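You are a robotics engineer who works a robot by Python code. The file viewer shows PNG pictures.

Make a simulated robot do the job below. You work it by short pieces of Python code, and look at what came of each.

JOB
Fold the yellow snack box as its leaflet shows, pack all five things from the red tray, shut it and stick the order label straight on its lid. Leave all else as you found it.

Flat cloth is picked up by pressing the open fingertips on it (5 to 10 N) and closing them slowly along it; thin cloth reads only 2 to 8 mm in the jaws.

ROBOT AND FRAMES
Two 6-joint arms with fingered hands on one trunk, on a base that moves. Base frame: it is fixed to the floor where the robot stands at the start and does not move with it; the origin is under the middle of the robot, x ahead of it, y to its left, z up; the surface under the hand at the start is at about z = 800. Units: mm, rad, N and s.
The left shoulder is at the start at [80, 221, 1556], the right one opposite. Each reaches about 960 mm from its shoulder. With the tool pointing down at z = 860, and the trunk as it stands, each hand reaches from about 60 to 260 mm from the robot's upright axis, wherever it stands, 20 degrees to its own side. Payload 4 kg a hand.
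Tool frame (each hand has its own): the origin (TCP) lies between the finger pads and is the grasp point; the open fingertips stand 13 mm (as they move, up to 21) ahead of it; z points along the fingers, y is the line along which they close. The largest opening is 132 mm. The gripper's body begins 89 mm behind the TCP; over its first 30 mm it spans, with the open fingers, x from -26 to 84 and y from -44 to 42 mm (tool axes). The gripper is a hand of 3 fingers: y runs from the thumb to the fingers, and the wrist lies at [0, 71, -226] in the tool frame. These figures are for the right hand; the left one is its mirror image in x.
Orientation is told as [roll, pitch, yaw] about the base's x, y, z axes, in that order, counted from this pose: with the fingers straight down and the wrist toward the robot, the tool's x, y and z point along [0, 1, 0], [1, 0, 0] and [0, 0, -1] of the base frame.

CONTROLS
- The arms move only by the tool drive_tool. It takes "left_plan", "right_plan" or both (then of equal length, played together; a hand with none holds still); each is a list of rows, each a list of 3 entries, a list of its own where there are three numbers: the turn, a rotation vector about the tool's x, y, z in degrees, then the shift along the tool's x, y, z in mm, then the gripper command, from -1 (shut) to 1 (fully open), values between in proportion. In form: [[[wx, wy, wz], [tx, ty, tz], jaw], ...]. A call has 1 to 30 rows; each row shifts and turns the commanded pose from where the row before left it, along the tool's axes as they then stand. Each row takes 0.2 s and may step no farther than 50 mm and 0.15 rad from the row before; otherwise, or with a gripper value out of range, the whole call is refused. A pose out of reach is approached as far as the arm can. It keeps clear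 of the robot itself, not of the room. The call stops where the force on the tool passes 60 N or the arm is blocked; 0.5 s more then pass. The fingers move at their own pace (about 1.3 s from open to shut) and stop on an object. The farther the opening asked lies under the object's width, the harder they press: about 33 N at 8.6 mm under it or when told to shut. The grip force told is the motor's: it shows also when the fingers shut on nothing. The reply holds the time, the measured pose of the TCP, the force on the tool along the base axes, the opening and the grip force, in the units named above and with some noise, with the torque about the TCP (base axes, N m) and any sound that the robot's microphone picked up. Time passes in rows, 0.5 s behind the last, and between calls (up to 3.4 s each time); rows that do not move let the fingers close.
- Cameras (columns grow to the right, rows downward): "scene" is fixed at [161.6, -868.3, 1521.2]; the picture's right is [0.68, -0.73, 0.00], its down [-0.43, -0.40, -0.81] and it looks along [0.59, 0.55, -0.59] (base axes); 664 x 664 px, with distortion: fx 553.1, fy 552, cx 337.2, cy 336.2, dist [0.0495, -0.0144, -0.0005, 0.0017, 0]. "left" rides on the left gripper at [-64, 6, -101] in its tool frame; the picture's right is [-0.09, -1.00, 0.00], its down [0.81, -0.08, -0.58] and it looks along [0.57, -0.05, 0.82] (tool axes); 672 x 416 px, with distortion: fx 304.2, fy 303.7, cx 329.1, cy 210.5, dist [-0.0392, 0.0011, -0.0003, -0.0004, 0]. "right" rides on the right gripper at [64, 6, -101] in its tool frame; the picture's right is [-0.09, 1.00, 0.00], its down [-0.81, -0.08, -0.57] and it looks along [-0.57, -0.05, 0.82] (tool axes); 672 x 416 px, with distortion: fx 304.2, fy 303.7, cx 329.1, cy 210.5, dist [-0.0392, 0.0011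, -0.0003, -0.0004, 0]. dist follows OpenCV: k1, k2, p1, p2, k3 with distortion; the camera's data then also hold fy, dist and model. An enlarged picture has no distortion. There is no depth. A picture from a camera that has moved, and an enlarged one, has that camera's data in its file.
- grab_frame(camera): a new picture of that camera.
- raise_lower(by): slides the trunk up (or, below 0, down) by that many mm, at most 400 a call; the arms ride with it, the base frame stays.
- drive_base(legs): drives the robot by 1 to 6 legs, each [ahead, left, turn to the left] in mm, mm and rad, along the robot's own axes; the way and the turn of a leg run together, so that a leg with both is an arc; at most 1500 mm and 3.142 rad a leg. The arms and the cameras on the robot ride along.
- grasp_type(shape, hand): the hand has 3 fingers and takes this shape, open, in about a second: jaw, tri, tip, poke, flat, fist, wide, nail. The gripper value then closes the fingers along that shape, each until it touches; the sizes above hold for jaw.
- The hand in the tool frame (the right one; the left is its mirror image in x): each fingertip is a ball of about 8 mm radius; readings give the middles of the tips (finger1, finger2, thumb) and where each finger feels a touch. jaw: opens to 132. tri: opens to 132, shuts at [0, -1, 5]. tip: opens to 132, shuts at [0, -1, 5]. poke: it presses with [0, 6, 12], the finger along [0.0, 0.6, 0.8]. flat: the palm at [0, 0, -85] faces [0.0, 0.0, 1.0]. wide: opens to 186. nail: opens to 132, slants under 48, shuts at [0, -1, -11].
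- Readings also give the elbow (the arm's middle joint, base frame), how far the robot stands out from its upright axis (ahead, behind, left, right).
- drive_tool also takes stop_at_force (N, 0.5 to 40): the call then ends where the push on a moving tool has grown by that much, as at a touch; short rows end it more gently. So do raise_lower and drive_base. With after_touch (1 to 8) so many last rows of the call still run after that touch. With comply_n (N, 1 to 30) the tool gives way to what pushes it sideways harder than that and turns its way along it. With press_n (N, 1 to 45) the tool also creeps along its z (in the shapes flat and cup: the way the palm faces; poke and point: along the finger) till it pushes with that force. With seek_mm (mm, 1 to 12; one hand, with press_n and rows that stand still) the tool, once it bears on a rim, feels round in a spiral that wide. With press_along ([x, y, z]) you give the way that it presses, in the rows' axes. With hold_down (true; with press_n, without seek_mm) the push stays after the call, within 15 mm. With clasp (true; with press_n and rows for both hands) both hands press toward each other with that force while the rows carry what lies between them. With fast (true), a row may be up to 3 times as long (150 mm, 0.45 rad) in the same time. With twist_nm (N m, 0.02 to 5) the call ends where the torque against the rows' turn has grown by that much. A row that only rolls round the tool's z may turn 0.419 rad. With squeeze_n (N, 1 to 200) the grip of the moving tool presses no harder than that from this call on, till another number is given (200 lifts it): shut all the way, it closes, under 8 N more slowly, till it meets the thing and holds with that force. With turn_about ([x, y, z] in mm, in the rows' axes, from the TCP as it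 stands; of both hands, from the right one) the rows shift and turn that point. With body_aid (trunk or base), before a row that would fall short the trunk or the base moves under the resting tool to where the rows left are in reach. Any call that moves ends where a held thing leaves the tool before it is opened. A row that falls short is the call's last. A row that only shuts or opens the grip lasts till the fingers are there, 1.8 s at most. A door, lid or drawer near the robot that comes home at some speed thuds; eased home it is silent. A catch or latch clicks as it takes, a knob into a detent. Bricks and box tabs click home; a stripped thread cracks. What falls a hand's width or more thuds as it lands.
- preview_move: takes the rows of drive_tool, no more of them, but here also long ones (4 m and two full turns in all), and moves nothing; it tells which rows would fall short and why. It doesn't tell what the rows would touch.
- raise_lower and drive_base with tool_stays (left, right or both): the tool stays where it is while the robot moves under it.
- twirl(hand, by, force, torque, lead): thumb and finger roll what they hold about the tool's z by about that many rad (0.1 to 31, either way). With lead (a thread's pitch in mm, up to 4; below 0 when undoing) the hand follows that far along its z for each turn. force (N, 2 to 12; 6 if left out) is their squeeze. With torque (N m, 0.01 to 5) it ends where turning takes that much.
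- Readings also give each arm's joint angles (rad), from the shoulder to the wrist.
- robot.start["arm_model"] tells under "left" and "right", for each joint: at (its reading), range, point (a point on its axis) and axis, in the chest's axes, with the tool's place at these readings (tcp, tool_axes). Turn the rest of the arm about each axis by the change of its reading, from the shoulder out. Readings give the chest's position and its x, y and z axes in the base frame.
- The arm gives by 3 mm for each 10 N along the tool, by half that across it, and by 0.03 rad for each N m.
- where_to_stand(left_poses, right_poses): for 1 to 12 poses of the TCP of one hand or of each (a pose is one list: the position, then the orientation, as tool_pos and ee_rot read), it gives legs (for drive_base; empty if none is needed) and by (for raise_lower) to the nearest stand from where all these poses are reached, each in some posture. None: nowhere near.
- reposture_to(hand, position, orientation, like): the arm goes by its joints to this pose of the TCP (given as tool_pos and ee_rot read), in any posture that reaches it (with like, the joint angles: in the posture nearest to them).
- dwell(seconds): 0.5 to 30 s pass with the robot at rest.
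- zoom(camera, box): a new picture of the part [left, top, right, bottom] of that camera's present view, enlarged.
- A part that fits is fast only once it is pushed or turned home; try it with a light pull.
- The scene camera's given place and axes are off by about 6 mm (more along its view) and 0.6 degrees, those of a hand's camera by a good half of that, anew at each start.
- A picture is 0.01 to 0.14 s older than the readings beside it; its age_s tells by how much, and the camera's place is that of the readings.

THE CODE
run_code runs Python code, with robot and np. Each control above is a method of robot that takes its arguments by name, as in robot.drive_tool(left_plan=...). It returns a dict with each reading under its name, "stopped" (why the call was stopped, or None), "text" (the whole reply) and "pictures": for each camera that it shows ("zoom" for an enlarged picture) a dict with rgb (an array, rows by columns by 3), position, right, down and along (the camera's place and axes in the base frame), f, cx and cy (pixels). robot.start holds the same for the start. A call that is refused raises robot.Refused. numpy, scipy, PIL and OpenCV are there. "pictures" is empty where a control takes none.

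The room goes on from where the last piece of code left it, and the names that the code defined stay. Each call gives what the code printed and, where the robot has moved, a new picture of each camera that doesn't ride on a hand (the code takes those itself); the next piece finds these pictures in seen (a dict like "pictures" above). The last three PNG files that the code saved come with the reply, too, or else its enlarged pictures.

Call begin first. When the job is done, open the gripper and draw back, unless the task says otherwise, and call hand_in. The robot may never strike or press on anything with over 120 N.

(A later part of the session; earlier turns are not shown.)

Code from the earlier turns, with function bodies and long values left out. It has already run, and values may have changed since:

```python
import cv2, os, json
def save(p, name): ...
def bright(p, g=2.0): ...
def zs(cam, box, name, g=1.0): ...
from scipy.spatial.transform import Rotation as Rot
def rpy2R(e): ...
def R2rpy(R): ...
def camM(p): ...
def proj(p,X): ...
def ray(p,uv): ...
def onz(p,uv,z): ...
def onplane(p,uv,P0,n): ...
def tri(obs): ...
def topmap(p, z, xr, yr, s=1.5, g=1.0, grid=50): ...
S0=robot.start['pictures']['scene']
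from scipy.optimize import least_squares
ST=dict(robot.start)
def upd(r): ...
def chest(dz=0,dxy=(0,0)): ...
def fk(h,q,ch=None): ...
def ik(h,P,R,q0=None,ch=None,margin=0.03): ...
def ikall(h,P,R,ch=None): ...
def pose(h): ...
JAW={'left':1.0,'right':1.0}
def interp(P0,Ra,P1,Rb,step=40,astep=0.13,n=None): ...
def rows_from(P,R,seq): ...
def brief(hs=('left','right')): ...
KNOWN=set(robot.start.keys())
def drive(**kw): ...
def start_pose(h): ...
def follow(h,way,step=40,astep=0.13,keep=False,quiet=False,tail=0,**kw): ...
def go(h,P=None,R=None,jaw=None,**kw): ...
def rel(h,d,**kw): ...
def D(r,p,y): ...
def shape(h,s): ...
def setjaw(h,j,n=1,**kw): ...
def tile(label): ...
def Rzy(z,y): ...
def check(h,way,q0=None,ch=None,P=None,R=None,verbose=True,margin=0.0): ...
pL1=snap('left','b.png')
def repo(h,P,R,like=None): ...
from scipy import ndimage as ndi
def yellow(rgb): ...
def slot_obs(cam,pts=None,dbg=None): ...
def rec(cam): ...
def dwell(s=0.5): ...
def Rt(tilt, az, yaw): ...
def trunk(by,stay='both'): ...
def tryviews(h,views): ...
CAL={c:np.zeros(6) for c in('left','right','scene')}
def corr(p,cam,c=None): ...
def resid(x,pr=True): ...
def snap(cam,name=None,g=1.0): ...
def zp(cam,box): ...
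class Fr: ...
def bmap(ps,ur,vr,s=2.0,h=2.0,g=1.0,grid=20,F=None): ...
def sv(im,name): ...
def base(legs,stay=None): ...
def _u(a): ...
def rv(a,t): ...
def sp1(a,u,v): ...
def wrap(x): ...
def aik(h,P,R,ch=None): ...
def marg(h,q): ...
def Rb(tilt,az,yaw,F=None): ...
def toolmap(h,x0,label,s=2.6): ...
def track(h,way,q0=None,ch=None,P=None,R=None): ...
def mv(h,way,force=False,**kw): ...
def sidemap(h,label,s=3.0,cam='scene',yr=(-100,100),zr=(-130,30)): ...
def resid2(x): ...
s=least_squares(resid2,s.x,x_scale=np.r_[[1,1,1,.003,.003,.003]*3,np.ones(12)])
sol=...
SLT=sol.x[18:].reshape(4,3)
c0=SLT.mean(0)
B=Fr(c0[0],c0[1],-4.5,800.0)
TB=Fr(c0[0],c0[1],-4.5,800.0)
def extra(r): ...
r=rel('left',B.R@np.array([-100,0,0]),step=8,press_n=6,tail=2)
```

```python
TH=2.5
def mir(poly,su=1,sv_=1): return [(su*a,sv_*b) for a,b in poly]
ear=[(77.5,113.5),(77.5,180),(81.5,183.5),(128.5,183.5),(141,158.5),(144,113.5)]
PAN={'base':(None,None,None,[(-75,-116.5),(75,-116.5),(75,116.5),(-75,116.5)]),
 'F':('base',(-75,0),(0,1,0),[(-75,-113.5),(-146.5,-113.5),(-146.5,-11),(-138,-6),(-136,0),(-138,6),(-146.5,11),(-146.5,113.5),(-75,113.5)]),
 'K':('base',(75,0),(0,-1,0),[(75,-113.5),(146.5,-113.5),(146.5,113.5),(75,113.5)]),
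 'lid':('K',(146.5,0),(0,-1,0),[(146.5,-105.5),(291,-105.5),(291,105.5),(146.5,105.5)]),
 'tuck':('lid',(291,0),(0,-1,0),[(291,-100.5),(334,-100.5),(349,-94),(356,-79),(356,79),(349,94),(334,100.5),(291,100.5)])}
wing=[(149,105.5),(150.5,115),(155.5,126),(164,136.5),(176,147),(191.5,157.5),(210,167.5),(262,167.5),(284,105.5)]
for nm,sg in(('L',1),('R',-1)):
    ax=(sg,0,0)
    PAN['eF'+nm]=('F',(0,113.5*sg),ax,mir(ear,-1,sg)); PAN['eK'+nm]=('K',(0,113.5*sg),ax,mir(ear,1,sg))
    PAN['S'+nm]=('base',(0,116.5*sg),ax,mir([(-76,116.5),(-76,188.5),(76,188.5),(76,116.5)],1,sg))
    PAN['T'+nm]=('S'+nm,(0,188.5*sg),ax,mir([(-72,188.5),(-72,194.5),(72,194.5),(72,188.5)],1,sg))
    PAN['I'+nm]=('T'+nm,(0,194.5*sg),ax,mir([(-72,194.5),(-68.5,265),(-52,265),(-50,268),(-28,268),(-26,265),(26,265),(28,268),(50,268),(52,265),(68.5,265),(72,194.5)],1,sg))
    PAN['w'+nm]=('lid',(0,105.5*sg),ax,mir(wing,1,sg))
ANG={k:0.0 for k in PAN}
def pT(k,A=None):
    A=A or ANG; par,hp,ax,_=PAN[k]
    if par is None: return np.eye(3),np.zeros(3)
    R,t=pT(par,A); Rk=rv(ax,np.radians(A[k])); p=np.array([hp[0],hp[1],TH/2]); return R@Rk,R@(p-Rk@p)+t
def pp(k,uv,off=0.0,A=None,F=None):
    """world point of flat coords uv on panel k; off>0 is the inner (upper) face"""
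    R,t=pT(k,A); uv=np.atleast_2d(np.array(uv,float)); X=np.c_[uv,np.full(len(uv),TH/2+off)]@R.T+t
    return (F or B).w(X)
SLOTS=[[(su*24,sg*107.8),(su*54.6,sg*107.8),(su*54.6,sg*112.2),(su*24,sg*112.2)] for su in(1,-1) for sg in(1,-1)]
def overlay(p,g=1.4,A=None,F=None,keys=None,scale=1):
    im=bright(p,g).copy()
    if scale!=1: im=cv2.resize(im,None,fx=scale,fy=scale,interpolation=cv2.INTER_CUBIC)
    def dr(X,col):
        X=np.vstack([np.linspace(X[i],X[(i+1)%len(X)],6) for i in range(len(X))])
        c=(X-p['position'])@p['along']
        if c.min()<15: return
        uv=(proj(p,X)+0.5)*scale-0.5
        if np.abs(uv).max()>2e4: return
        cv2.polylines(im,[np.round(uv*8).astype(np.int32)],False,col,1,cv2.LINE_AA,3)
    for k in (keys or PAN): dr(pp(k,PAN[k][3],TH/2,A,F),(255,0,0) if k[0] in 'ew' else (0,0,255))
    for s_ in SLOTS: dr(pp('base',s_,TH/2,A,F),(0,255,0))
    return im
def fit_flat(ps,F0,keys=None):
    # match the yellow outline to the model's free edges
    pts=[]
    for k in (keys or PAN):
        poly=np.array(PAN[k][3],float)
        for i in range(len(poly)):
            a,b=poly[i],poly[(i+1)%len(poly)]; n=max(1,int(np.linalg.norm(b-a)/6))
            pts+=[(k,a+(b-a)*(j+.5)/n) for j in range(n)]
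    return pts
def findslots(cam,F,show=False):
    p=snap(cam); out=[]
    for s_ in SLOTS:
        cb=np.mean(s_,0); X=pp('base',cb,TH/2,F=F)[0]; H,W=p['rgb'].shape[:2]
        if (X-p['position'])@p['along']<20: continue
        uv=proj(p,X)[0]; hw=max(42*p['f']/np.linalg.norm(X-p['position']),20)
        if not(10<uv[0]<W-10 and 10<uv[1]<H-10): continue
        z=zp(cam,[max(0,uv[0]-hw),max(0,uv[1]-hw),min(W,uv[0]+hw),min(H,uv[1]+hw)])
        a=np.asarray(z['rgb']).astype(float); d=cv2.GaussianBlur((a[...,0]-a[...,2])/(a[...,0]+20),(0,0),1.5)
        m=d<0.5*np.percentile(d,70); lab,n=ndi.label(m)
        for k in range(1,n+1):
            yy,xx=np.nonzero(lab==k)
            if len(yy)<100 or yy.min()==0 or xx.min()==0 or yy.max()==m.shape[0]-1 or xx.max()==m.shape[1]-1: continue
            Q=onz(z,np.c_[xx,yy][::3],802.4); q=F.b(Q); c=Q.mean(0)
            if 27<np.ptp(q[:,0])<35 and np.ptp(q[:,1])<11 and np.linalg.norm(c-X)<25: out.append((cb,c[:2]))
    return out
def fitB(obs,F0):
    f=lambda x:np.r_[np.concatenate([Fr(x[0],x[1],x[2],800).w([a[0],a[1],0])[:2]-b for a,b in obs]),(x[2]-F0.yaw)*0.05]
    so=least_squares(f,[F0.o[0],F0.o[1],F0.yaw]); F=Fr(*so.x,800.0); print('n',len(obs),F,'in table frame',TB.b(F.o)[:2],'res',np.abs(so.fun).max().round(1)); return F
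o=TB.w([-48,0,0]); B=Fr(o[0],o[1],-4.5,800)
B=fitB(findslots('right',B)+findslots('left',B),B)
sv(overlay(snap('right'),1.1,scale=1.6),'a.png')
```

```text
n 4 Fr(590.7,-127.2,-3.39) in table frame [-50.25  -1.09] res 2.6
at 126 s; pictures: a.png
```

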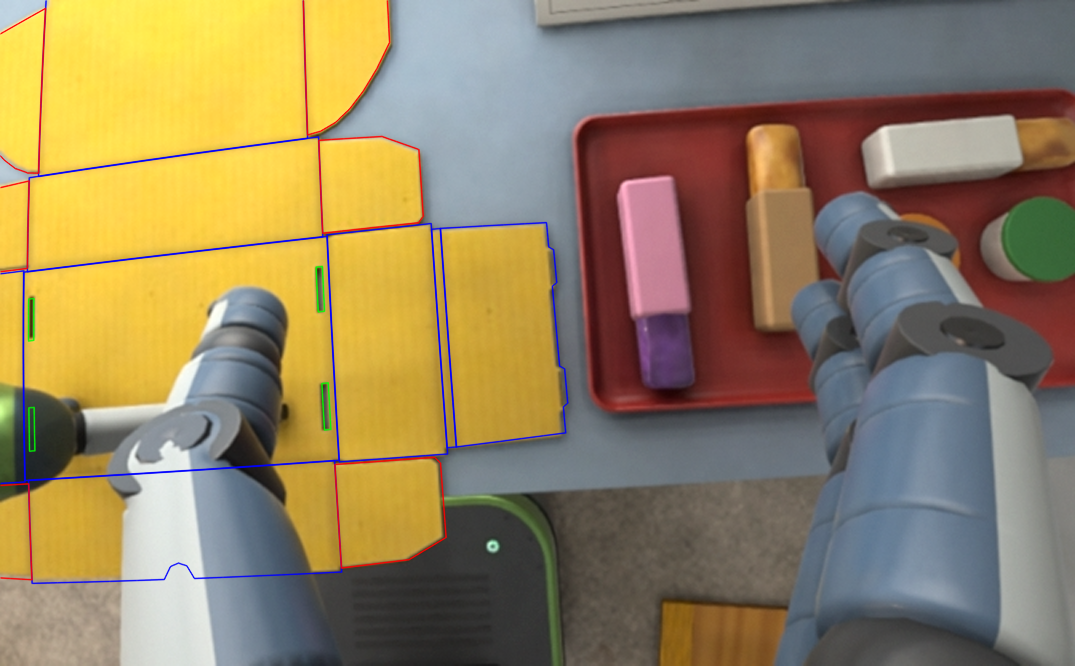

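```python
FK_={'jaw':([-1,-0.95,-0.6,-0.3,0,0.3,1],
   [[(37,-40),(21,-8),(1,2)],[(39,-41),(25,-8),(8,4)],[(47,-43),(35,-10),(20,5)],[(52,-45),(45,-12),(31,5.5)],[(56,-47),(52,-13),(41,5)],[(58,-48),(58,-14),(50,5)],[(60,-49),(71,-16),(74,5)]],
   [[(-38,-38),(-12,-15),(3,-1)],[(-44,-40),(-23,-13),(-10,4)],[(-51,-43),(-32,-14),(-21,4)],[(-56,-45),(-42,-14),(-32,4)],[(-60,-47),(-50,-14),(-42,4)],[(-61,-47),(-56,-14),(-51,4)],[(-60,-47),(-70,-14),(-75,4)]]),
 'nail':([-1,1],[[(63,-52),(50,-20),(31,-10.5)]]*2,[[(-69,-54),(-47,-28),(-33,-12)]]*2),
 'flat':([-1,1],[[(30,-39),(28,-5),(26,16)]]*2,[[(-6,-45),(12,-16),(24,0)]]*2),
 'wide':([-1,1],[[(37,-40),(21,-8),(1,2)],[(69,-56),(87,-26),(98,-7)]],[[(-38,-38),(-12,-15),(3,-1)],[(-68,-53),(-84,-24),(-93,-8)]])}
def hand_spheres(h,shp,j):
    ks,Ff,Tt=FK_[shp]; Ff=np.array(Ff,float); Tt=np.array(Tt,float)
    it=lambda M:np.array([[np.interp(j,ks,M[:,a,b]) for b in range(2)] for a in range(3)])
    f=np.vstack([[30,-88],it(Ff)]); t=np.vstack([[-32,-87],it(Tt)]); S=[];N=[]
    for nm,x,c in(('f1',12,f),('f2',-12,f),('th',0,t)):
        for i,r in enumerate((10,9,8)):
            for a in np.linspace(0,1,7)[:-1]: S.append([x,*(c[i]+(c[i+1]-c[i])*a),r]); N.append(nm+'pmd'[i])
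        S.append([x,*c[3],8]); N.append(nm+'TIP')
    S+=[[0,-3,-126,40],[0,-20,-115,28],[0,16,-115,28],[66,6,-113,20],[66,6,-128,20],[-48,-2,-120,14],[0,20,-165,40],[0,45,-195,42],[0,71,-226,64]]; N+=['body']*3+['cam']*2+['clamp','flange','flange','wrist']
    S=np.array(S,float)
    if h=='left': S[:,0]*=-1
    return S,N
def tipl(h,j,name,shp='jaw'):
    S,N=hand_spheres(h,shp,j)
    if name=='ff': return (S[N.index('f1TIP'),:3]+S[N.index('f2TIP'),:3])/2
    return S[N.index(name+'TIP'),:3]
def pdist(k,X,A=None,F=None):
    R,t=pT(k,A); L=((F or B).b(X)-t)@R; poly=np.array(PAN[k][3],np.float32)
    d=np.array([max(0,-cv2.pointPolygonTest(poly,(float(a),float(b)),True)) for a,b in L[:,:2]])
    return np.hypot(d,np.maximum(0,np.abs(L[:,2]-TH/2)-TH/2))
def clear(h,P,R,j,shp='jaw',A=None,thr=4,F=None):
    S,N=hand_spheres(h,shp,j); X=np.array(P)+S[:,:3]@R.T; out={}
    for k in PAN:
        d=pdist(k,X,A,F)-S[:,3]
        for i in np.nonzero(d<thr)[0]:
            key=k+':'+N[i]; out[key]=min(out.get(key,99),round(float(d[i]),1))
    Tq=TB.b(X); d=np.hypot(np.maximum(0,-148-Tq[:,0]),np.maximum(0,Tq[:,2]))-S[:,3]
    for i in np.nonzero(d<thr)[0]: key='table:'+N[i]; out[key]=min(out.get(key,99),round(float(d[i]),1))
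    return out
def handgap(a,b):
    Sa,Na=hand_spheres('left',a[3] if len(a)>3 else 'jaw',a[2]); Sb,Nb=hand_spheres('right',b[3] if len(b)>3 else 'jaw',b[2])
    Xa=a[0]+Sa[:,:3]@a[1].T; Xb=b[0]+Sb[:,:3]@b[1].T
    d=np.linalg.norm(Xa[:,None]-Xb[None],axis=2)-Sa[:,3][:,None]-Sb[:,3][None]; i,j=np.unravel_index(d.argmin(),d.shape); return round(d.min(),1),Na[i],Nb[j]
def AA(**kw): A=dict(ANG); A.update(kw); return A
def ballat(k,uv,A,side=-1,gap=0.0): return pp(k,uv,side*(TH/2+8+gap),A)[0]
def hold(h,P,R,n=8,jaw=None):
    mv(h,[(np.array(P)+[0,0,12],R,jaw)],quiet=True)
    rel(h,[0,0,-22],step=3,stop_at_force=2,quiet=True)
    Rn=pose(h)[1]; al=[float(a) for a in Rn.T@np.array([0,0,-1.])]
    setjaw(h,JAW[h],n=6,press_n=n,hold_down=True,press_along=al); brief([h])
rel('left',[0,0,20],quiet=True)
hold('left',B.w([20,10,15]),Rb(0,0,90))
Rp=Rb(60,0,-90); jp=0.3; tp=tipl('right',jp,'f1')
def Fpose(th,r=56,R=Rp,v=-50,gap=0): return ballat('F',(-75-r,v),AA(F=th),gap=gap)-R@tp
for th in(0,30,60,90,120): print(th,clear('right',Fpose(th),Rp,jp,A=AA(F=th)),handgap((*pose('left'),1),(Fpose(th),Rp,jp)),clear('left',*pose('left'),1,A=AA(F=th)))
P0=Fpose(0)+B.R@np.array([-30,0,-16])
print(track('right',[(B.w([-230,-100,120]),Rp),(P0,None)]+[(Fpose(t),None) for t in(0,60,120)]))
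```

```text
! left_touch: [[-12.4, 74.0, 13.1], [11.8, 73.3, 12.8], [0.1, -75.1, 11.3]]
  STOP stopped in row 7 (left hand): the force on the tool changed by as much as was asked; the commanded pose now lies on the row's line, as far along as the tool got
  ! left_still pressing with: 8
  ! left_touch: [[-11.7, 75.1, 11.5], [11.9, 73.8, 10.8], [0.4, -75.6, 10.8]]
  L [ 612.7 -120.6  814.3] [-0.1 -0.1 86.2] F [-0.4 -0.7  8.2] w 131.3 g 0.0 q [-0.34  0.15  0.    1.31  0.68 -1.26  1.78]
0 {'F:f1m': -2.9, 'F:f1d': -7.9, 'F:f1TIP': 0.0, 'F:thd': 3.3} (np.float64(137.6), 'f2TIP', 'thTIP') {'base:f1d': 2.5, 'base:f1TIP': -1.0, 'base:f2d': 2.4, 'base:f2TIP': -1.1, 'base:thd': 2.7, 'base:thTIP': -0.3, 'table:f1TIP': 1.5, 'table:f2TIP': 1.4, 'table:thTIP': 2.2}
30 {'F:f1m': 3.2, 'F:f1d': 0.0, 'F:f1TIP': -0.0} (np.float64(132.1), 'f2d', 'thTIP') {'base:f1d': 2.5, 'base:f1TIP': -1.0, 'base:f2d': 2.4, 'base:f2TIP': -1.1, 'base:thd': 2.7, 'base:thTIP': -0.3, 'table:f1TIP': 1.5, 'table:f2TIP': 1.4, 'table:thTIP': 2.2}
60 {'F:f1d': 1.6, 'F:f1TIP': 0.0} (np.float64(112.8), 'clamp', 'f1TIP') {'base:f1d': 2.5, 'base:f1TIP': -1.0, 'base:f2d': 2.4, 'base:f2TIP': -1.1, 'base:thd': 2.7, 'base:thTIP': -0.3, 'table:f1TIP': 1.5, 'table:f2TIP': 1.4, 'table:thTIP': 2.2}
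90 {'F:f1d': 2.7, 'F:f1TIP': -0.0} (np.float64(86.1), 'f2p', 'thTIP') {'base:f1d': 2.5, 'base:f1TIP': -1.0, 'base:f2d': 2.4, 'base:f2TIP': -1.1, 'base:thd': 2.7, 'base:thTIP': -0.3, 'table:f1TIP': 1.5, 'table:f2TIP': 1.4, 'table:thTIP': 2.2}
120 {'F:f1d': 3.2, 'F:f1TIP': -0.0, 'F:f2d': 3.2, 'F:f2TIP': -0.0, 'F:thd': 4.0, 'F:thTIP': 1.0} (np.float64(58.1), 'f2m', 'thTIP') {'base:f1d': 2.5, 'base:f1TIP': -1.0, 'base:f2d': 2.4, 'base:f2TIP': -1.1, 'base:thd': 2.7, 'base:thTIP': -0.3, 'table:f1TIP': 1.5, 'table:f2TIP': 1.4, 'table:thTIP': 2.2}
(np.float64(-0.396417840016803), np.float64(1.0387745369184112), [array([-2.26, -0.83,  0.  ,  2.01,  1.91,  1.34,  0.69]), array([-1.4 , -0.39,  0.  ,  1.31,  1.29,  0.58,  0.95]), array([-1.2 , -0.4 ,  0.  ,  1.38,  1.18,  0.41,  0.95]), array([-1.09, -0.47,  0.  ,  1.61,  1.5 ,  0.27,  0.55]), array([-0.83, -0.4 ,  0.  ,  1.6 ,  2.16,  0.04, -0.22])])
at 132 s; pictures: scene
```

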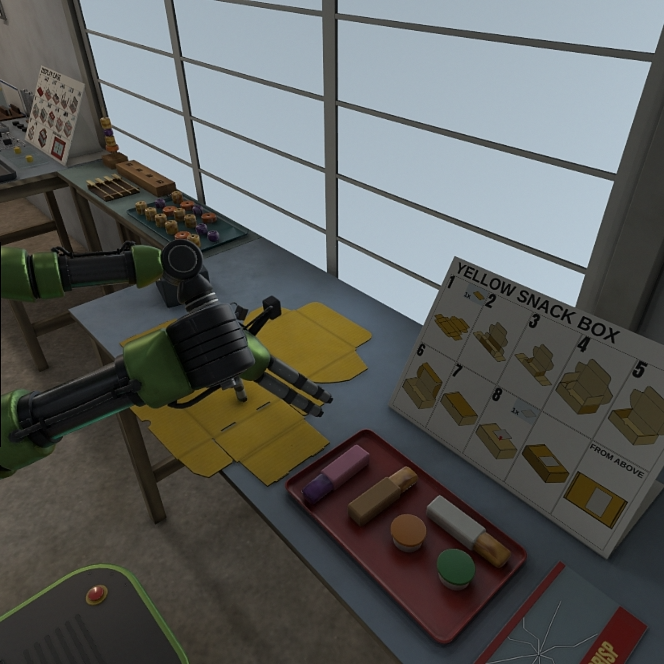

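```python
def chs(du,dv,dz):
    d=TB.R@np.array([du,dv,0]); return chest(dz,(d[0],d[1]))
def evalseq(h,poses,ch,branch=None):
    best=(-9,9,None)
    for q in aik(h,*poses[0],ch):
        if branch and ('A' if q[5]<0 else 'B')!=branch: continue
        mm,mdq,qs=track(h,poses[1:],q0=q,ch=ch,P=poses[0][0],R=poses[0][1]); mm=min(mm,marg(h,q))
        if mm-(mdq>0.35)>best[0]-(best[1]>0.35): best=(mm,mdq,[q]+qs)
    return best
seqR=[(B.w([-230,-100,120]),Rp),(P0,Rp)]+[(Fpose(t),Rp) for t in(0,30,60,90,120)]
for du in(-100,-150,-200):
    for dz in(0,-80,-160):
        a=evalseq('right',seqR,chs(du,0,dz),'A'); b=evalseq('left',[pose('left'),pose('left')],chs(du,0,dz),'A')
        print(du,dz,'R %.2f %.2f'%a[:2],None if a[2] is None else np.round([a[2][1],a[2][-1]],2).tolist(),'L %.2f'%b[0])
```

```text
-100 0 R -0.07 2.91 [[-0.85, -0.29, 0.0, 1.25, 0.22, 0.22, 1.73], [-0.55, -0.21, 0.0, 1.45, 1.23, -0.23, 0.61]] L 0.57
-100 -80 R -0.08 1.22 [[-0.85, -0.42, 0.0, 1.61, -1.14, -0.05, 3.09], [-0.55, -0.28, 0.0, 1.76, 0.63, -0.38, 1.24]] L 0.61
-100 -160 R 0.06 0.23 [[-0.84, -0.49, 0.0, 1.91, -0.2, -0.25, 2.14], [-0.55, -0.3, 0.0, 2.0, 0.41, -0.58, 1.49]] L 0.43
-150 0 R 0.21 0.26 [[-0.68, -0.2, 0.0, 1.18, 2.65, -0.23, -0.78], [-0.47, -0.1, 0.0, 1.35, 1.27, -0.31, 0.54]] L -9.00
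-150 -80 R 0.34 0.16 [[-0.68, -0.33, 0.0, 1.55, 1.11, -0.12, 0.77], [-0.47, -0.16, 0.0, 1.66, 0.75, -0.45, 1.1]] L 0.63
-150 -160 R 0.10 0.07 [[-0.68, -0.4, 0.0, 1.85, 0.37, -0.3, 1.53], [-0.47, -0.18, 0.0, 1.9, 0.52, -0.63, 1.37]] L 0.49
-200 0 R 0.59 0.21 [[-0.56, -0.1, 0.0, 1.08, 2.27, -0.28, -0.45], [-0.41, 0.03, 0.0, 1.21, 1.33, -0.37, 0.46]] L -9.00
-200 -80 R 0.40 0.12 [[-0.56, -0.23, 0.0, 1.47, 1.21, -0.23, 0.63], [-0.41, -0.04, 0.0, 1.54, 0.83, -0.49, 1.01]] L -9.00
-200 -160 R 0.17 0.07 [[-0.56, -0.29, 0.0, 1.77, 0.62, -0.38, 1.25], [-0.41, -0.06, 0.0, 1.78, 0.59, -0.67, 1.29]] L 0.58
at 132 s; pictures: none, as the robot has not moved
```

```python
rel('left',[0,0,40],quiet=True)
trunk(-120); base([[-160,0,0]],stay='both'); brief()
hold('left',B.w([20,10,15]),Rb(0,0,90))
mv('right',[(B.w([-200,-150,140]),Rb(50,0,-90),jp),(P0+B.R@np.array([-20,0,40]),Rp),(P0,None)])
sv(overlay(snap('right'),1.1,scale=1.5),'a.png')
```

```text
chest [129.7, -88.6, 1359.3]
base [-41.5, -74.0, -0.079] chest [-34.0, -75.3, 1358.3] None
  L [ 607.1 -119.8  850.1] [ 0.1  0.  86.3] F [ 0.  -0.4  0. ] w 132.1 g 0.0 q [-0.25  0.58  0.    1.13  0.67 -1.51  1.87]
  R [ 558.5 -384.7  997.3] [ 39.7   0.1 -94.3] F [-0.5  0.1 -0.4] w 132.0 g 0.0 q [ 0.28  0.2   0.    2.01  0.86 -1.69  1.38]
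  ! left_touch: [-, -, [0.5, -75.9, 11.2]]
  STOP stopped in row 7 (left hand): the force on the tool changed by as much as was asked; the commanded pose now lies on the row's line, as far along as the tool got
  ! left_still pressing with: 8
  ! left_touch: [[-12.3, 74.4, 11.0], [11.9, 74.4, 12.1], [0.1, -74.7, 10.8]]
  L [ 612.7 -117.1  814.3] [ 0.  -0.1 86.7] F [-1.1 -0.6  8.7] w 131.2 g 0.2 q [-0.25  0.6   0.    1.    0.67 -1.42  1.8 ]
  ! left_still pressing with: 8
  ! left_touch: [[-11.4, 74.6, 11.7], [12.1, 73.4, 11.6], [-0.2, -74.9, 11.9]]
  R [ 419.4 -117.   767.8] [ 60.   -0.2 -93.5] F [ 0.3 -0.2  0.3] w 85.5 g 0.1 q [-0.65 -0.35  0.    1.7   0.61 -0.22  1.27]
at 147 s; pictures: scene, a.png
```

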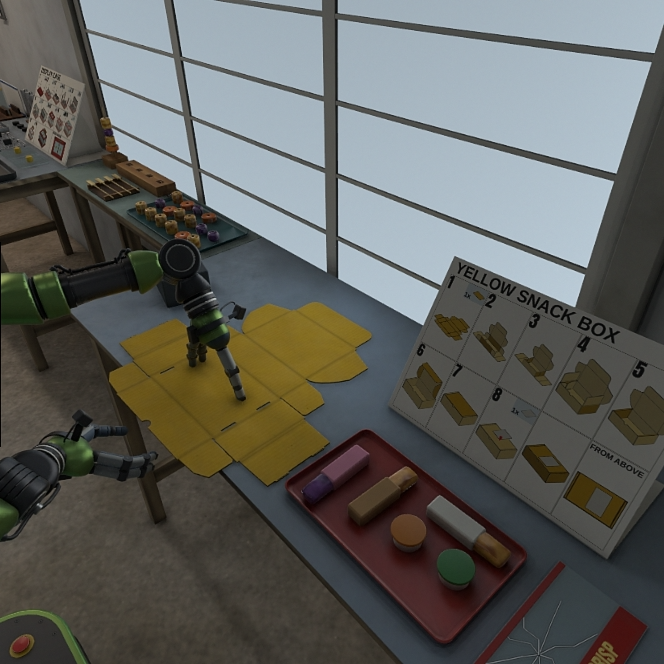

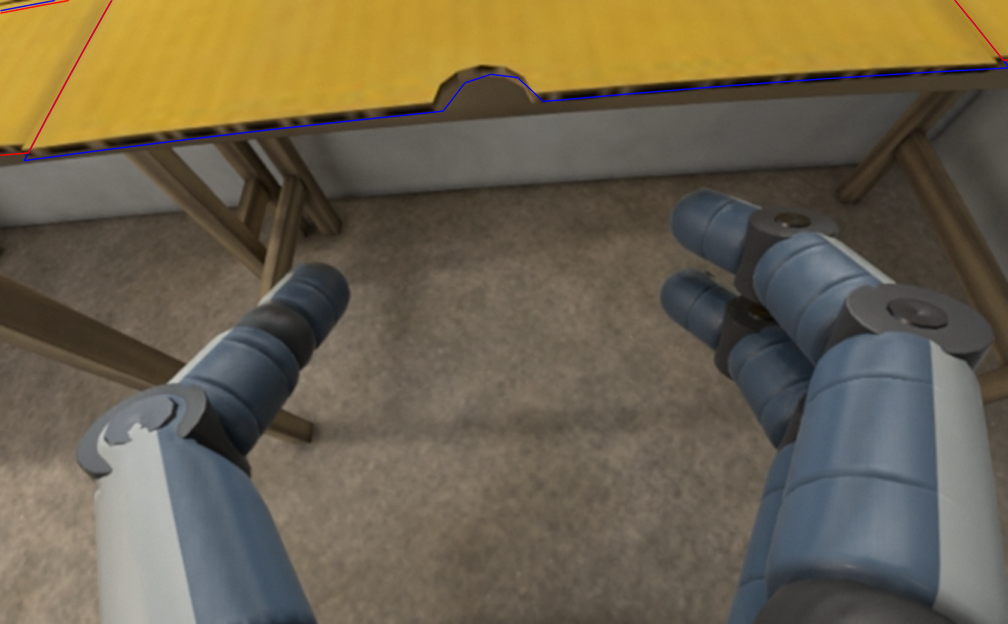

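```python
def extra(r):
    for l in r['text'].split('\n'):
        k=l.split(':')[0]
        if k not in KNOWN and l.strip() and 'joints allow' not in l and 'mean force' not in l and not l.startswith('stopped in row') and '_touch' not in k and 'still pressing' not in l: print('  !',l)
def touch(r,h):
    for l in r['text'].split('\n'):
        if l.startswith(h+'_touch'): return l
    return ''
def mF(h,s=0.6):
    r=dwell(s); return B.R.T@np.array(r[h+'_mean force']),touch(r,h)
print('free',mF('right',1))
mv('right',[(Fpose(0)+[0,0,-16],None)],keep=True,quiet=True)
for th in(5,15,30,45):
    mv('right',[(Fpose(th),None)],step=6,keep=True,quiet=True); print(th,*mF('right',1))
def zbox(cam,c,rad):
    p=snap(cam); uv=proj(p,c)[0]; hw=rad*p['f']/np.linalg.norm(np.array(c)-p['position']); return zp(cam,[uv[0]-hw,uv[1]-hw,uv[0]+hw,uv[1]+hw])
sv(overlay(zbox('scene',B.w([-90,-40,20]),170),1.8,A=AA(F=45)),'a.png')
mv('right',[(Fpose(45)+B.R@np.array([-40,0,-25]),None)],step=8); dwell(1)
pz=zbox('scene',B.w([-90,-40,20]),170); sv(overlay(pz,1.8,A=AA(F=20)),'b.png')
```

```text
free (array([-0.01, -0.06,  0.36]), '')
5 [-0.89  0.33 -2.15] right_touch: [[19.2, 60.4, -13.6], -, -]
15 [-1.21 -0.31 -2.4 ] right_touch: [[17.8, 57.9, -11.6], -, -]
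30 [-1.7  -0.08 -2.8 ] right_touch: [[18.8, 57.8, -10.3], -, -]
45 [-3.69 -0.86 -3.  ] right_touch: [[17.3, 60.1, -12.1], -, -]
  R [ 422.  -115.3  801.9] [ 59.9  -0.1 -93.6] F [ 0.5 -1.1  0.1] w 85.4 g 0.0 q [-0.65 -0.37  0.    1.82  0.44 -0.3   1.46]
at 161 s; pictures: scene, a.png, b.png
```

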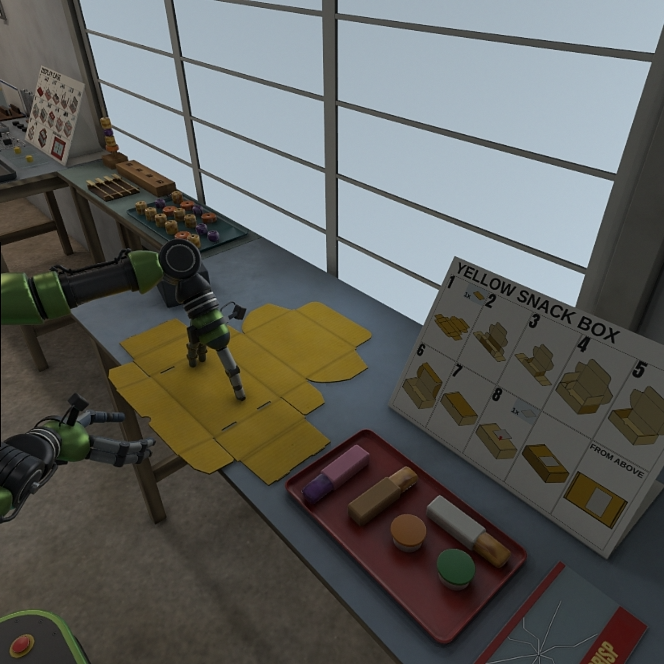

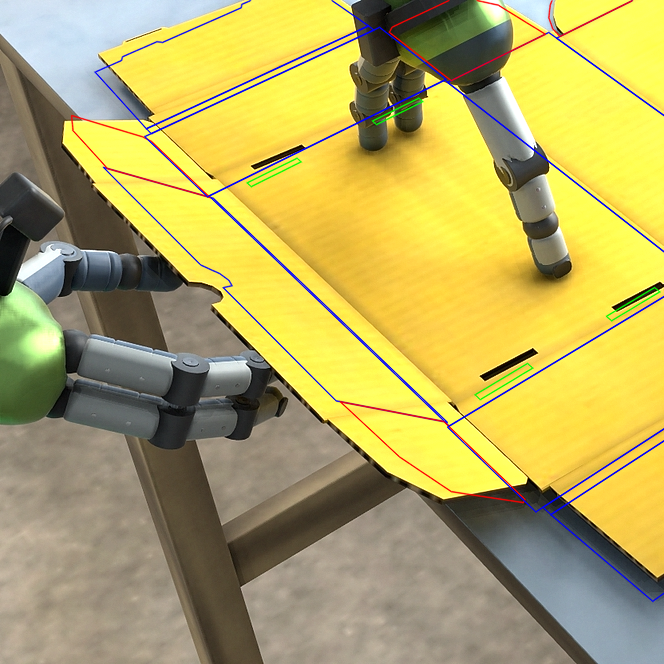

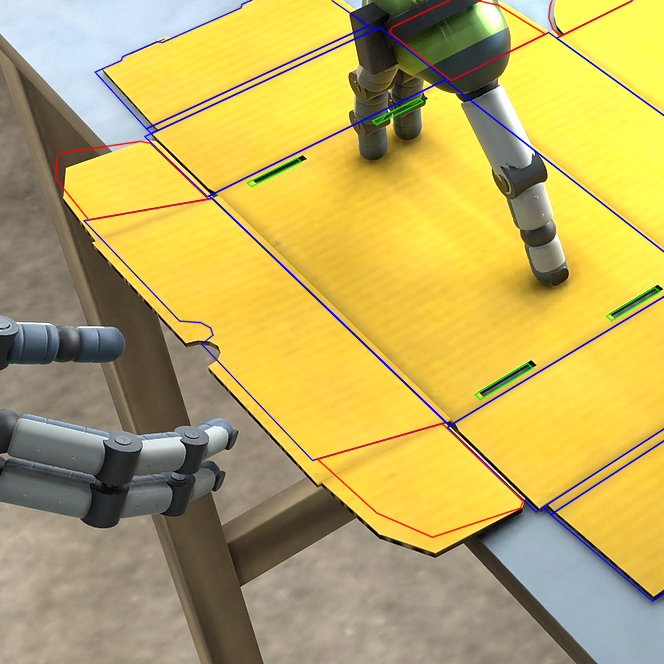

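```python
rel('left',[0,0,25],quiet=True)
B=fitB(findslots('scene',B)+findslots('left',B),B)
hold('left',B.w([5,0,15]),Rb(0,0,90),n=24,jaw=0.7)
print(ST['left_fingertips'])
ANG['F']=7
mv('right',[(Fpose(0)+B.R@np.array([-30,0,-16]),None),(Fpose(0)+[0,0,-12],None)],keep=True,quiet=True)
log=[]
for th in(15,30,45,60,75,90):
    mv('right',[(Fpose(th-7.5),None),(Fpose(th),None)],step=6,keep=True,quiet=True); f,t=mF('right',0.8)
    n=np.array([np.sin(np.radians(th)),0,np.cos(np.radians(th))]); print(th,f,'normal %.2f'%(-f@n),t,ST['left_tool_pos'])
sv(overlay(zbox('scene',B.w([-70,-20,20]),190),1.6,A=AA(F=90)),'a.png')
```

```text
n 5 Fr(593.7,-127.2,-3.45) in table frame [-47.26  -0.8 ] res 3.1
  STOP stopped in row 7 (left hand): the force on the tool changed by as much as was asked; the commanded pose now lies on the row's line, as far along as the tool got
  L [ 599.5 -129.   814.2] [-0.5 -0.3 86.5] F [-4.1  0.9 24.2] w 111.5 g 0.1 q [-0.27  0.57  0.    1.04  0.67 -1.42  1.82]
[[-11.9, 64.7, 5.8], [11.1, 65.2, 5.4], [0.3, -64.7, 3.8]]
15 [-0.87 -0.11 -2.16] normal 2.31 right_touch: [[17.7, 58.1, -12.2], -, -] [600.0, -128.3, 813.5]
30 [-0.1  -0.01 -4.27] normal 3.75 right_touch: [[17.9, 56.5, -6.2], -, -] [599.8, -129.1, 815.1]
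45 [-1.68 -0.05 -6.39] normal 5.71 right_touch: [[16.4, 53.0, 12.5], -, -] [600.1, -129.2, 815.1]
60 [-3.36  0.11 -3.93] normal 4.88 right_touch: [[16.0, 53.2, 14.3], -, -] [600.4, -128.9, 815.1]
75 [-3.23  0.34 -2.72] normal 3.82 right_touch: [[15.2, 53.8, 14.5], -, -] [600.4, -128.9, 815.1]
90 [-3.77 -0.17 -1.34] normal 3.77 right_touch: [[16.0, 52.7, 14.1], -, -] [600.4, -128.9, 815.1]
at 180 s; pictures: scene, a.png
```

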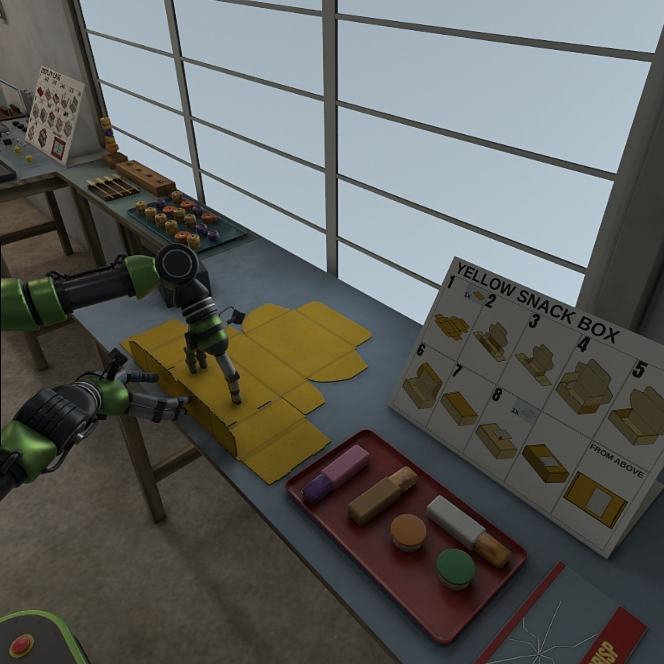

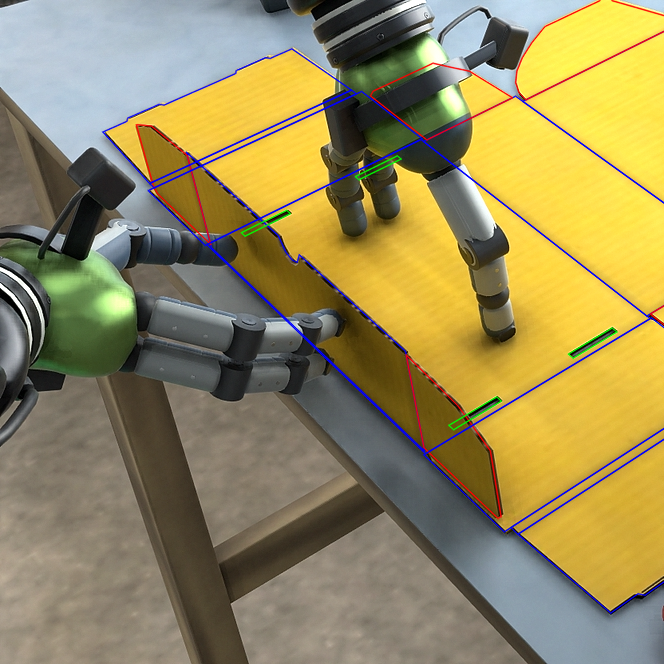

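```python
def fitang(p,keys,A=None,rng=(-10,150),F=None,step=1.0,show=True):
    """angle of hinge keys[0] at which the edges of these panels best match picture edges"""
    g=cv2.GaussianBlur(np.log(np.asarray(p['rgb']).astype(np.float32)+8),(0,0),1.2)
    gx=cv2.Sobel(g,cv2.CV_32F,1,0); gy=cv2.Sobel(g,cv2.CV_32F,0,1); H,W=g.shape[:2]; A=dict(A or ANG); sc=[]; angs=np.arange(rng[0],rng[1],step)
    for a in angs:
        A[keys[0]]=a; tot=0
        for k in keys:
            poly=np.array(PAN[k][3],float)
            for i in range(len(poly)-1):
                n=max(2,int(np.linalg.norm(poly[i+1]-poly[i])/3)); uv=proj(p,pp(k,np.linspace(poly[i],poly[i+1],n),0,A,F))
                t=uv[-1]-uv[0]; t/=np.linalg.norm(t)+1e-9; ok=(uv[:,0]>1)&(uv[:,0]<W-2)&(uv[:,1]>1)&(uv[:,1]<H-2); ii=np.round(uv[ok]).astype(int)
                tot+=np.minimum(np.linalg.norm(-t[1]*gx[ii[:,1],ii[:,0]]+t[0]*gy[ii[:,1],ii[:,0]],axis=1),1.0).sum()
        sc.append(tot)
    sc=ndi.gaussian_filter1d(np.array(sc),1.0/step); b=angs[sc.argmax()]
    if show: print('  angle',keys[0],b,'score %.0f vs median %.0f'%(sc.max(),np.median(sc)))
    return float(b)
Pback=Fpose(90)+B.R@np.array([-70,0,0])
mv('right',[(Pback,None)],step=8,quiet=True); dwell(1)
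pz=zbox('scene',B.w([-70,-20,20]),190); ANG['F']=fitang(pz,['F','eFR','eFL']); sv(overlay(pz,1.6),'a.png')
dwell(5); fitang(zbox('scene',B.w([-70,-20,20]),190),['F','eFR','eFL'])
mv('right',[(Fpose(ANG['F'],gap=6),None)],step=10,keep=True,quiet=True)
for th in(75,90,105,120):
    mv('right',[(Fpose(th-7.5,r=60),None),(Fpose(th,r=60),None)],step=6,keep=True,quiet=True); f,t=mF('right',0.8)
    n=np.array([np.sin(np.radians(th)),0,np.cos(np.radians(th))]); print(th,f,'normal %.2f'%(-f@n),t,ST['left_tool_pos'])
fitang(zbox('scene',B.w([-70,-20,20]),190),['F','eFR','eFL'])
mv('right',[(Fpose(105,r=60),None),(Fpose(90,r=60),None),(Pback,None)],step=8,quiet=True); dwell(1)
pz=zbox('scene',B.w([-70,-20,20]),190); ANG['F']=fitang(pz,['F','eFR','eFL']); sv(overlay(pz,1.6),'b.png')
dwell(5); fitang(zbox('scene',B.w([-70,-20,20]),190),['F','eFR','eFL'])
```

```text
angle F 59.0 score 163 vs median 63
  angle F 59.0 score 163 vs median 63
75 [-1.92  0.5  -1.38] normal 2.21 right_touch: [[15.9, 55.2, 14.2], -, -] [600.5, -128.9, 815.1]
90 [-2.7  -0.19 -0.97] normal 2.70 right_touch: [[16.1, 54.2, 13.8], -, -] [600.5, -128.9, 815.0]
105 [-3.68 -0.22 -0.9 ] normal 3.32 right_touch: [[16.4, 53.3, 14.0], -, -] [600.5, -128.9, 815.0]
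120 [-4.37 -0.02 -0.48] normal 3.54 right_touch: [[15.0, 53.5, 14.6], -, -] [600.6, -128.9, 815.0]
  angle F 121.0 score 182 vs median 90
  angle F 83.0 score 217 vs median 74
  angle F 83.0 score 216 vs median 74
at 208 s; pictures: scene, a.png, b.png
```

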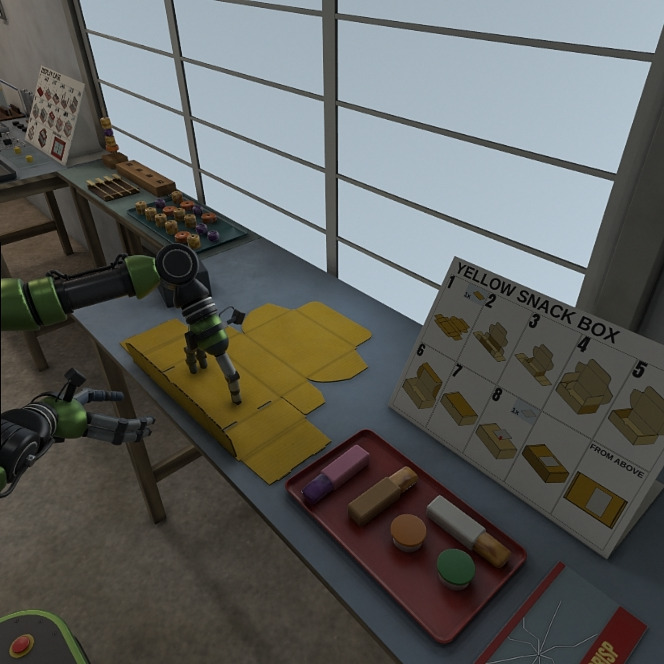

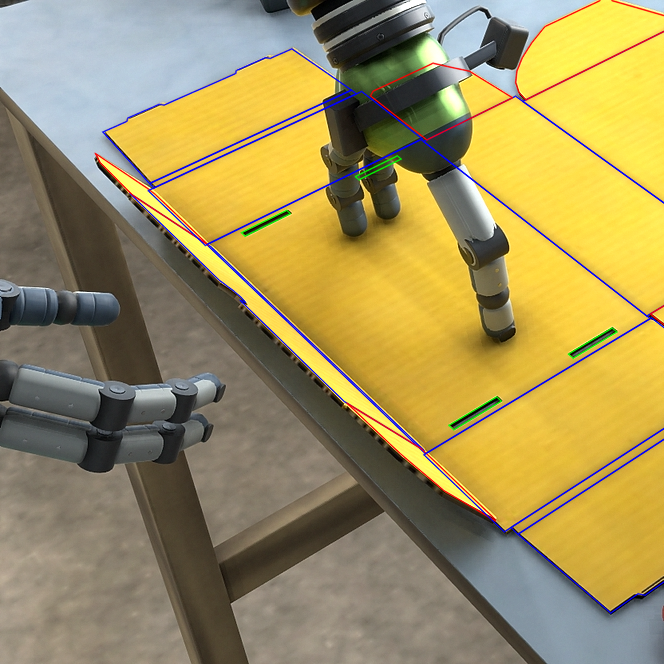

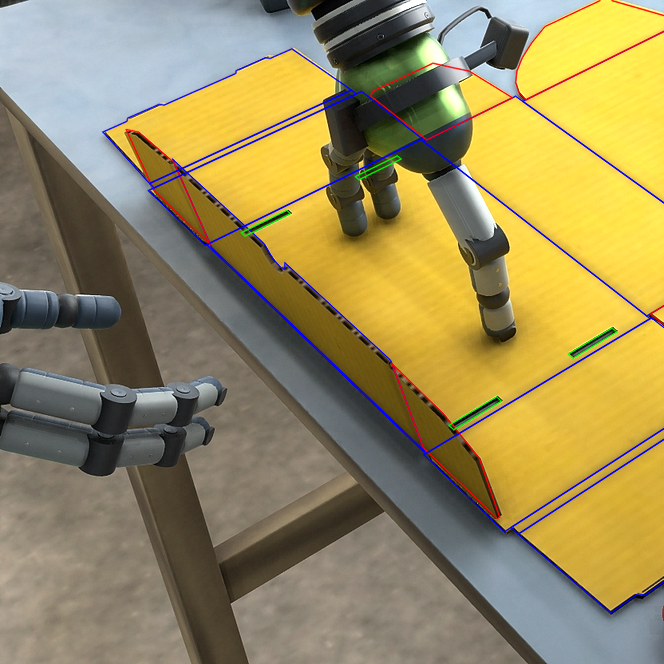

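```python
R45=Rb(45,0,-90)
for th,R_ in((100,Rp),(115,Rb(52,0,-90)),(130,R45)): print(th,clear('right',Fpose(th,60,R_),R_,jp,A=AA(F=th),thr=2),handgap((*pose('left'),.7),(Fpose(th,60,R_),R_,jp)),{k:v for k,v in clear('left',*pose('left'),.7,A=AA(F=th),thr=15).items() if k[0]=='F'})
w=[(Fpose(83,60,gap=5),Rp),(Fpose(100,60),Rp),(Fpose(115,60,Rb(52,0,-90)),Rb(52,0,-90)),(Fpose(130,60,R45),R45)]
mv('right',w,step=6,astep=0.04,keep=True,quiet=True); print(mF('right'))
fitang(zbox('scene',B.w([-70,-20,20]),190),['F','eFR','eFL'])
mv('right',w[::-1][1:]+[(Pback,None)],step=8,quiet=True); dwell(1)
pz=zbox('scene',B.w([-70,-20,20]),190); ANG['F']=fitang(pz,['F','eFR','eFL']); sv(overlay(pz,1.6),'a.png')
```

```text
100 {'F:f1TIP': 0.0} (np.float64(58.7), 'f2m', 'thTIP') {}
115 {'F:f1TIP': 0.0} (np.float64(44.4), 'f2m', 'thTIP') {}
130 {'F:f1TIP': -0.0} (np.float64(27.6), 'clamp', 'cam') {'F:f2m': 13.8}
(array([-5.35, -0.65, -0.11]), 'right_touch: [[16.3, 53.2, 13.9], -, -]')
  angle F 67.0 score 198 vs median 102
  angle F 93.0 score 212 vs median 74
at 218 s; pictures: scene, a.png
```

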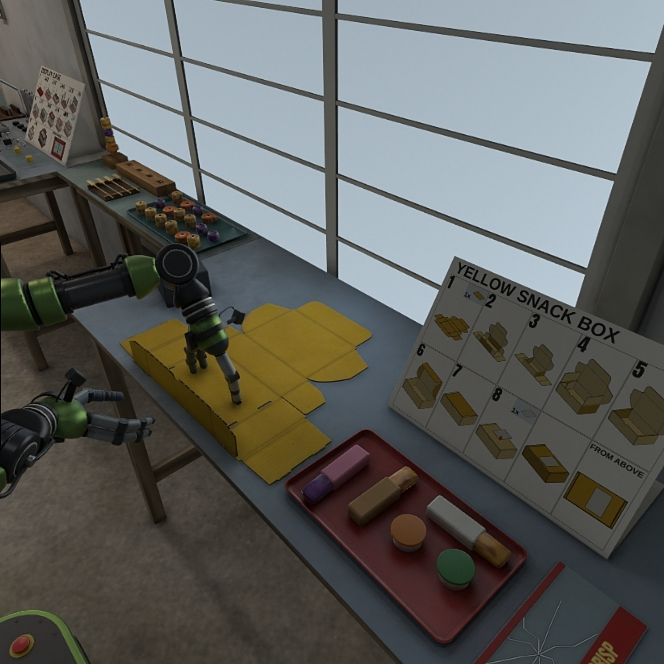

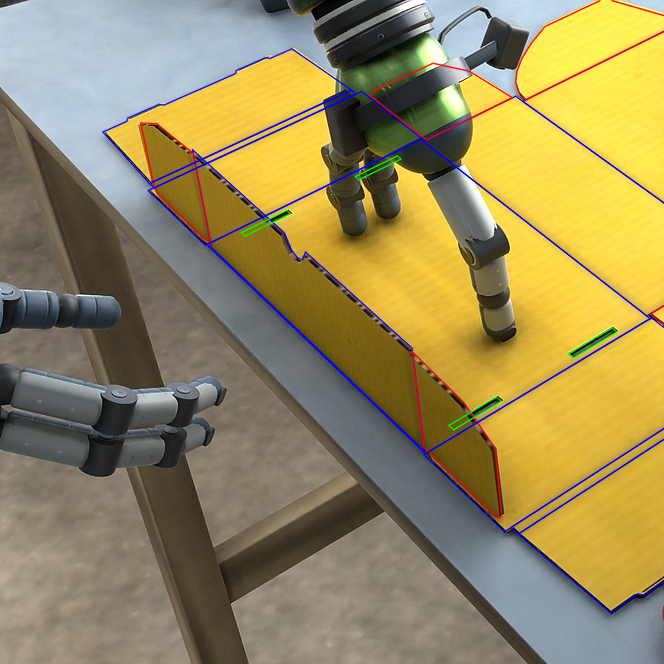

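```python
Sc=corr(S0,'scene')
bl,br=onz(Sc,[(388,407),(608,557)],800); print('leaflet bottom',TB.b(bl),TB.b(br))
d=_u(br-bl); tl=onplane(Sc,[(456,257)],bl,d)[0]; print('top-left',TB.b(tl),tl)
print('tray',TB.b(onz(Sc,[(366,429),(286,486),(446,645),(527,558)],818)))
pl=corr(pL1,'left')
pz=zp('scene',[120,225,230,325])
for nm,a,b in(('blk back-left',(294,62),(447,182)),('blk back-right',(404,112),(531,307)),('blk front-right',(361,213),(252,365)),('blk front-left',(248,162),(185,236)),
              ('lab back-left',(301.5,94),(396,212)),('lab back-right',(375.5,127),(446,295)),('lab front-right',(326,235.5),(148,364)),('lab front-left',(252.5,203),(109,275))):
    X,e=tri([(pl,a),(pz,b)]); print(nm,X,TB.b(X),np.round(e,1))
print('window',TB.b(onz(Sc,[(300,262),(410,322)],800)))
sv(bright(pz,1.8),'a.png')
```

```text
leaflet bottom [ 164.23 -269.94    0.  ] [ 169.73 -688.65    0.  ]
top-left [ 320.55 -267.89  259.6 ] [ 939.46 -422.3  1059.6 ]
tray [[  80.6  -294.61   18.  ]
 [ -99.28 -296.92   18.  ]
 [-102.66 -615.16   18.  ]
 [  71.25 -617.97   18.  ]]
blk back-left [831.58 256.68 875.48] [159.72 400.54  75.48] [0.5 0.5]
blk back-right [793.83 147.37 873.97] [130.67 288.6   73.97] [0.3 0.3]
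blk front-right [692.38 182.87 877.66] [ 26.75 316.03  77.66] [0.2 0.2]
blk front-left [731.82 292.45 877.1 ] [ 57.46 428.36  77.1 ] [0.6 0.6]
lab back-left [800.64 247.24 877.16] [129.62 388.69  77.16] [0.2 0.2]
lab back-right [775.   175.09 877.  ] [109.72 314.75  77.  ] [0.5 0.5]
lab front-right [667.91 214.72 876.05] [ -0.14 345.86  76.05] [0.9 0.9]
lab front-left [693.71 285.56 877.26] [ 20.02 418.51  77.26] [0.8 0.8]
window [[ 403.59  283.25    0.  ]
 [ 406.84 -110.33    0.  ]]
at 218 s; pictures: a.png
```

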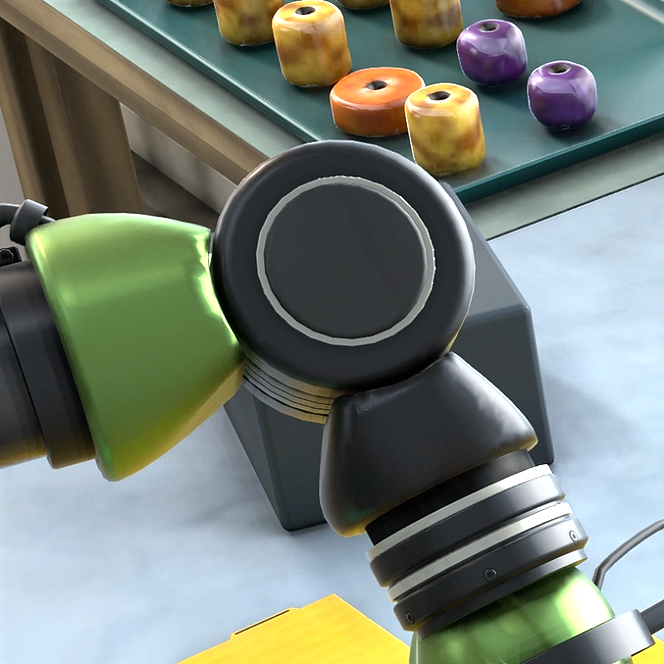

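```python
_hs=hand_spheres
def hand_spheres(h,shp,j):
    S,N=_hs(h,shp,j); S[N.index('wrist'),3]=56; return S,N
def boxd(Q,c,half,yaw):
    L=(Q-np.array(c))@Rot.from_euler('z',yaw,degrees=True).as_matrix(); return np.linalg.norm(np.maximum(0,np.abs(L)-half),axis=1)
TRAY=[True]
def envd(X):
    Q=TB.b(X); out={}
    out['table']=np.hypot(np.maximum(0,-148-Q[:,0]),np.maximum(0,Q[:,2]))
    out['tray']=np.minimum(boxd(Q,[-11,-456,0],[93,162,19],0),boxd(Q,[-11,-456,0],[75,140,45],0))
    out['block']=np.minimum(boxd(Q,[94,358,0],[55,59,77],-15.5),boxd(Q,[65,367,76],[58,39,2],-15.5))
    a=np.array([164,0.]); b=np.array([321,260.]); uz=Q[:,[0,2]]; t=np.clip((uz-a)@(b-a)/((b-a)@(b-a)),0,1); d=np.linalg.norm(uz-a-t[:,None]*(b-a),axis=1)
    d[(Q[:,0]>164+Q[:,2]*157/260)&(Q[:,2]<260)]=0
    out['leaflet']=np.hypot(d,np.maximum(0,Q[:,1]+268)); out['window']=np.maximum(0,403-Q[:,0]); return out
def polyd(poly,L):
    a=poly; b=np.roll(poly,-1,0); e=b-a; w=L[:,None,:]-a[None]; t=np.clip((w*e).sum(2)/(e*e).sum(1),0,1)
    d=np.linalg.norm(w-t[...,None]*e,axis=2).min(1)
    cr=((a[None,:,1]>L[:,None,1])!=(b[None,:,1]>L[:,None,1]))&(L[:,None,0]<a[None,:,0]+(L[:,None,1]-a[None,:,1])*e[None,:,0]/np.where(e[None,:,1]==0,1e-9,e[None,:,1]))
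    return np.where(cr.sum(1)%2==1,0,d)
def pdist(k,X,A=None,F=None):
    R,t=pT(k,A); L=((F or B).b(X)-t)@R
    return np.hypot(polyd(np.array(PAN[k][3],float),L[:,:2]),np.maximum(0,np.abs(L[:,2]-TH/2)-TH/2))
def clear(h,P,R,j,shp='jaw',A=None,thr=4,F=None,skip=(),q=None,ch=None):
    S,N=hand_spheres(h,shp,j); X=np.array(P)+S[:,:3]@R.T; rad=S[:,3]; N=list(N); out={}
    if q is not None:
        pts=fk(h,q,ch)[2]; X=np.vstack([X,np.linspace(pts[3],pts[5],9)[:-1]]); rad=np.r_[rad,np.full(8,52.)]; N+=['arm']*8
    ds=envd(X); ds.update({k:pdist(k,X,A,F) for k in PAN if k not in skip})
    for k,d in ds.items():
        if k in skip: continue
        d=d-rad
        for i in np.nonzero(d<thr)[0]:
            key=k+':'+N[i]; out[key]=min(out.get(key,999),round(float(d[i]),1))
    return out
def minc(c,ign=()):
    c={k:v for k,v in c.items() if not any(s in k for s in ign)}
    return (min(c.values()),min(c,key=c.get)) if c else (99,'')
CH2=chs(170,0,40)
res=[]
A130=AA(K=132,lid=3)
for tv in(90,105):
 for tu in(-35,-20,-5):
  for tilt in(35,45,55,62):
   for az in(-90,-75,-60):
    for yaw in(60,90,120,150,180):
        R=Rb(tilt,az,yaw); S,N=hand_spheres('left','jaw',-0.95); Z=S[:,:3]@R.T; i=(Z[:,2]-S[:,3]).argmin()
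        if 'TIP' not in N[i]: continue
        P=B.w([tu,tv,TH+8])-Z[i]; qs=[q for q in aik('left',P,R,CH2) if q[5]<0 and marg('left',q)>0.05]
        if not qs: continue
        c=minc(clear('left',P,R,-0.95,A=A130,thr=40,skip=('base','table','SL','TL','IL')))
        res.append((c[0],c[1],tv,tu,tilt,az,yaw,N[i],round(marg('left',qs[0]),2)))
res.sort(reverse=True)
for r_ in res[:14]: print(r_)
```

```text
(-4.1, 'eFL:f2m', 105, -35, 55, -90, 180, 'f1TIP', np.float64(0.1))
(-9.0, 'eKL:thm', 105, -5, 55, -75, 180, 'f1TIP', np.float64(0.34))
(-9.0, 'eKL:thm', 105, -5, 55, -90, 180, 'f1TIP', np.float64(0.08))
(-9.4, 'F:thp', 105, -35, 45, -60, 60, 'f2TIP', np.float64(0.19))
(-9.4, 'F:thp', 90, -35, 45, -60, 60, 'f2TIP', np.float64(0.24))
(-9.6, 'eFL:f1p', 105, -35, 55, -75, 180, 'f1TIP', np.float64(0.37))
(-9.6, 'eFL:f1p', 90, -35, 55, -75, 180, 'f1TIP', np.float64(0.35))
(-10.0, 'lid:thp', 90, -5, 35, -90, 60, 'f2TIP', np.float64(0.07))
(-10.0, 'eKL:thp', 105, -20, 55, -90, 180, 'f1TIP', np.float64(0.09))
(-10.5, 'wL:clamp', 105, -20, 55, -75, 180, 'f1TIP', np.float64(0.36))
(-11.0, 'wL:body', 90, -5, 55, -90, 180, 'f1TIP', np.float64(0.05))
(-11.9, 'wL:clamp', 105, -5, 35, -90, 90, 'f2TIP', np.float64(0.32))
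(-11.9, 'wL:clamp', 90, -5, 35, -90, 90, 'f2TIP', np.float64(0.35))
(-12.6, 'wL:body', 105, -5, 45, -90, 150, 'f1TIP', np.float64(0.66))
at 218 s; pictures: none, as the robot has not moved
```

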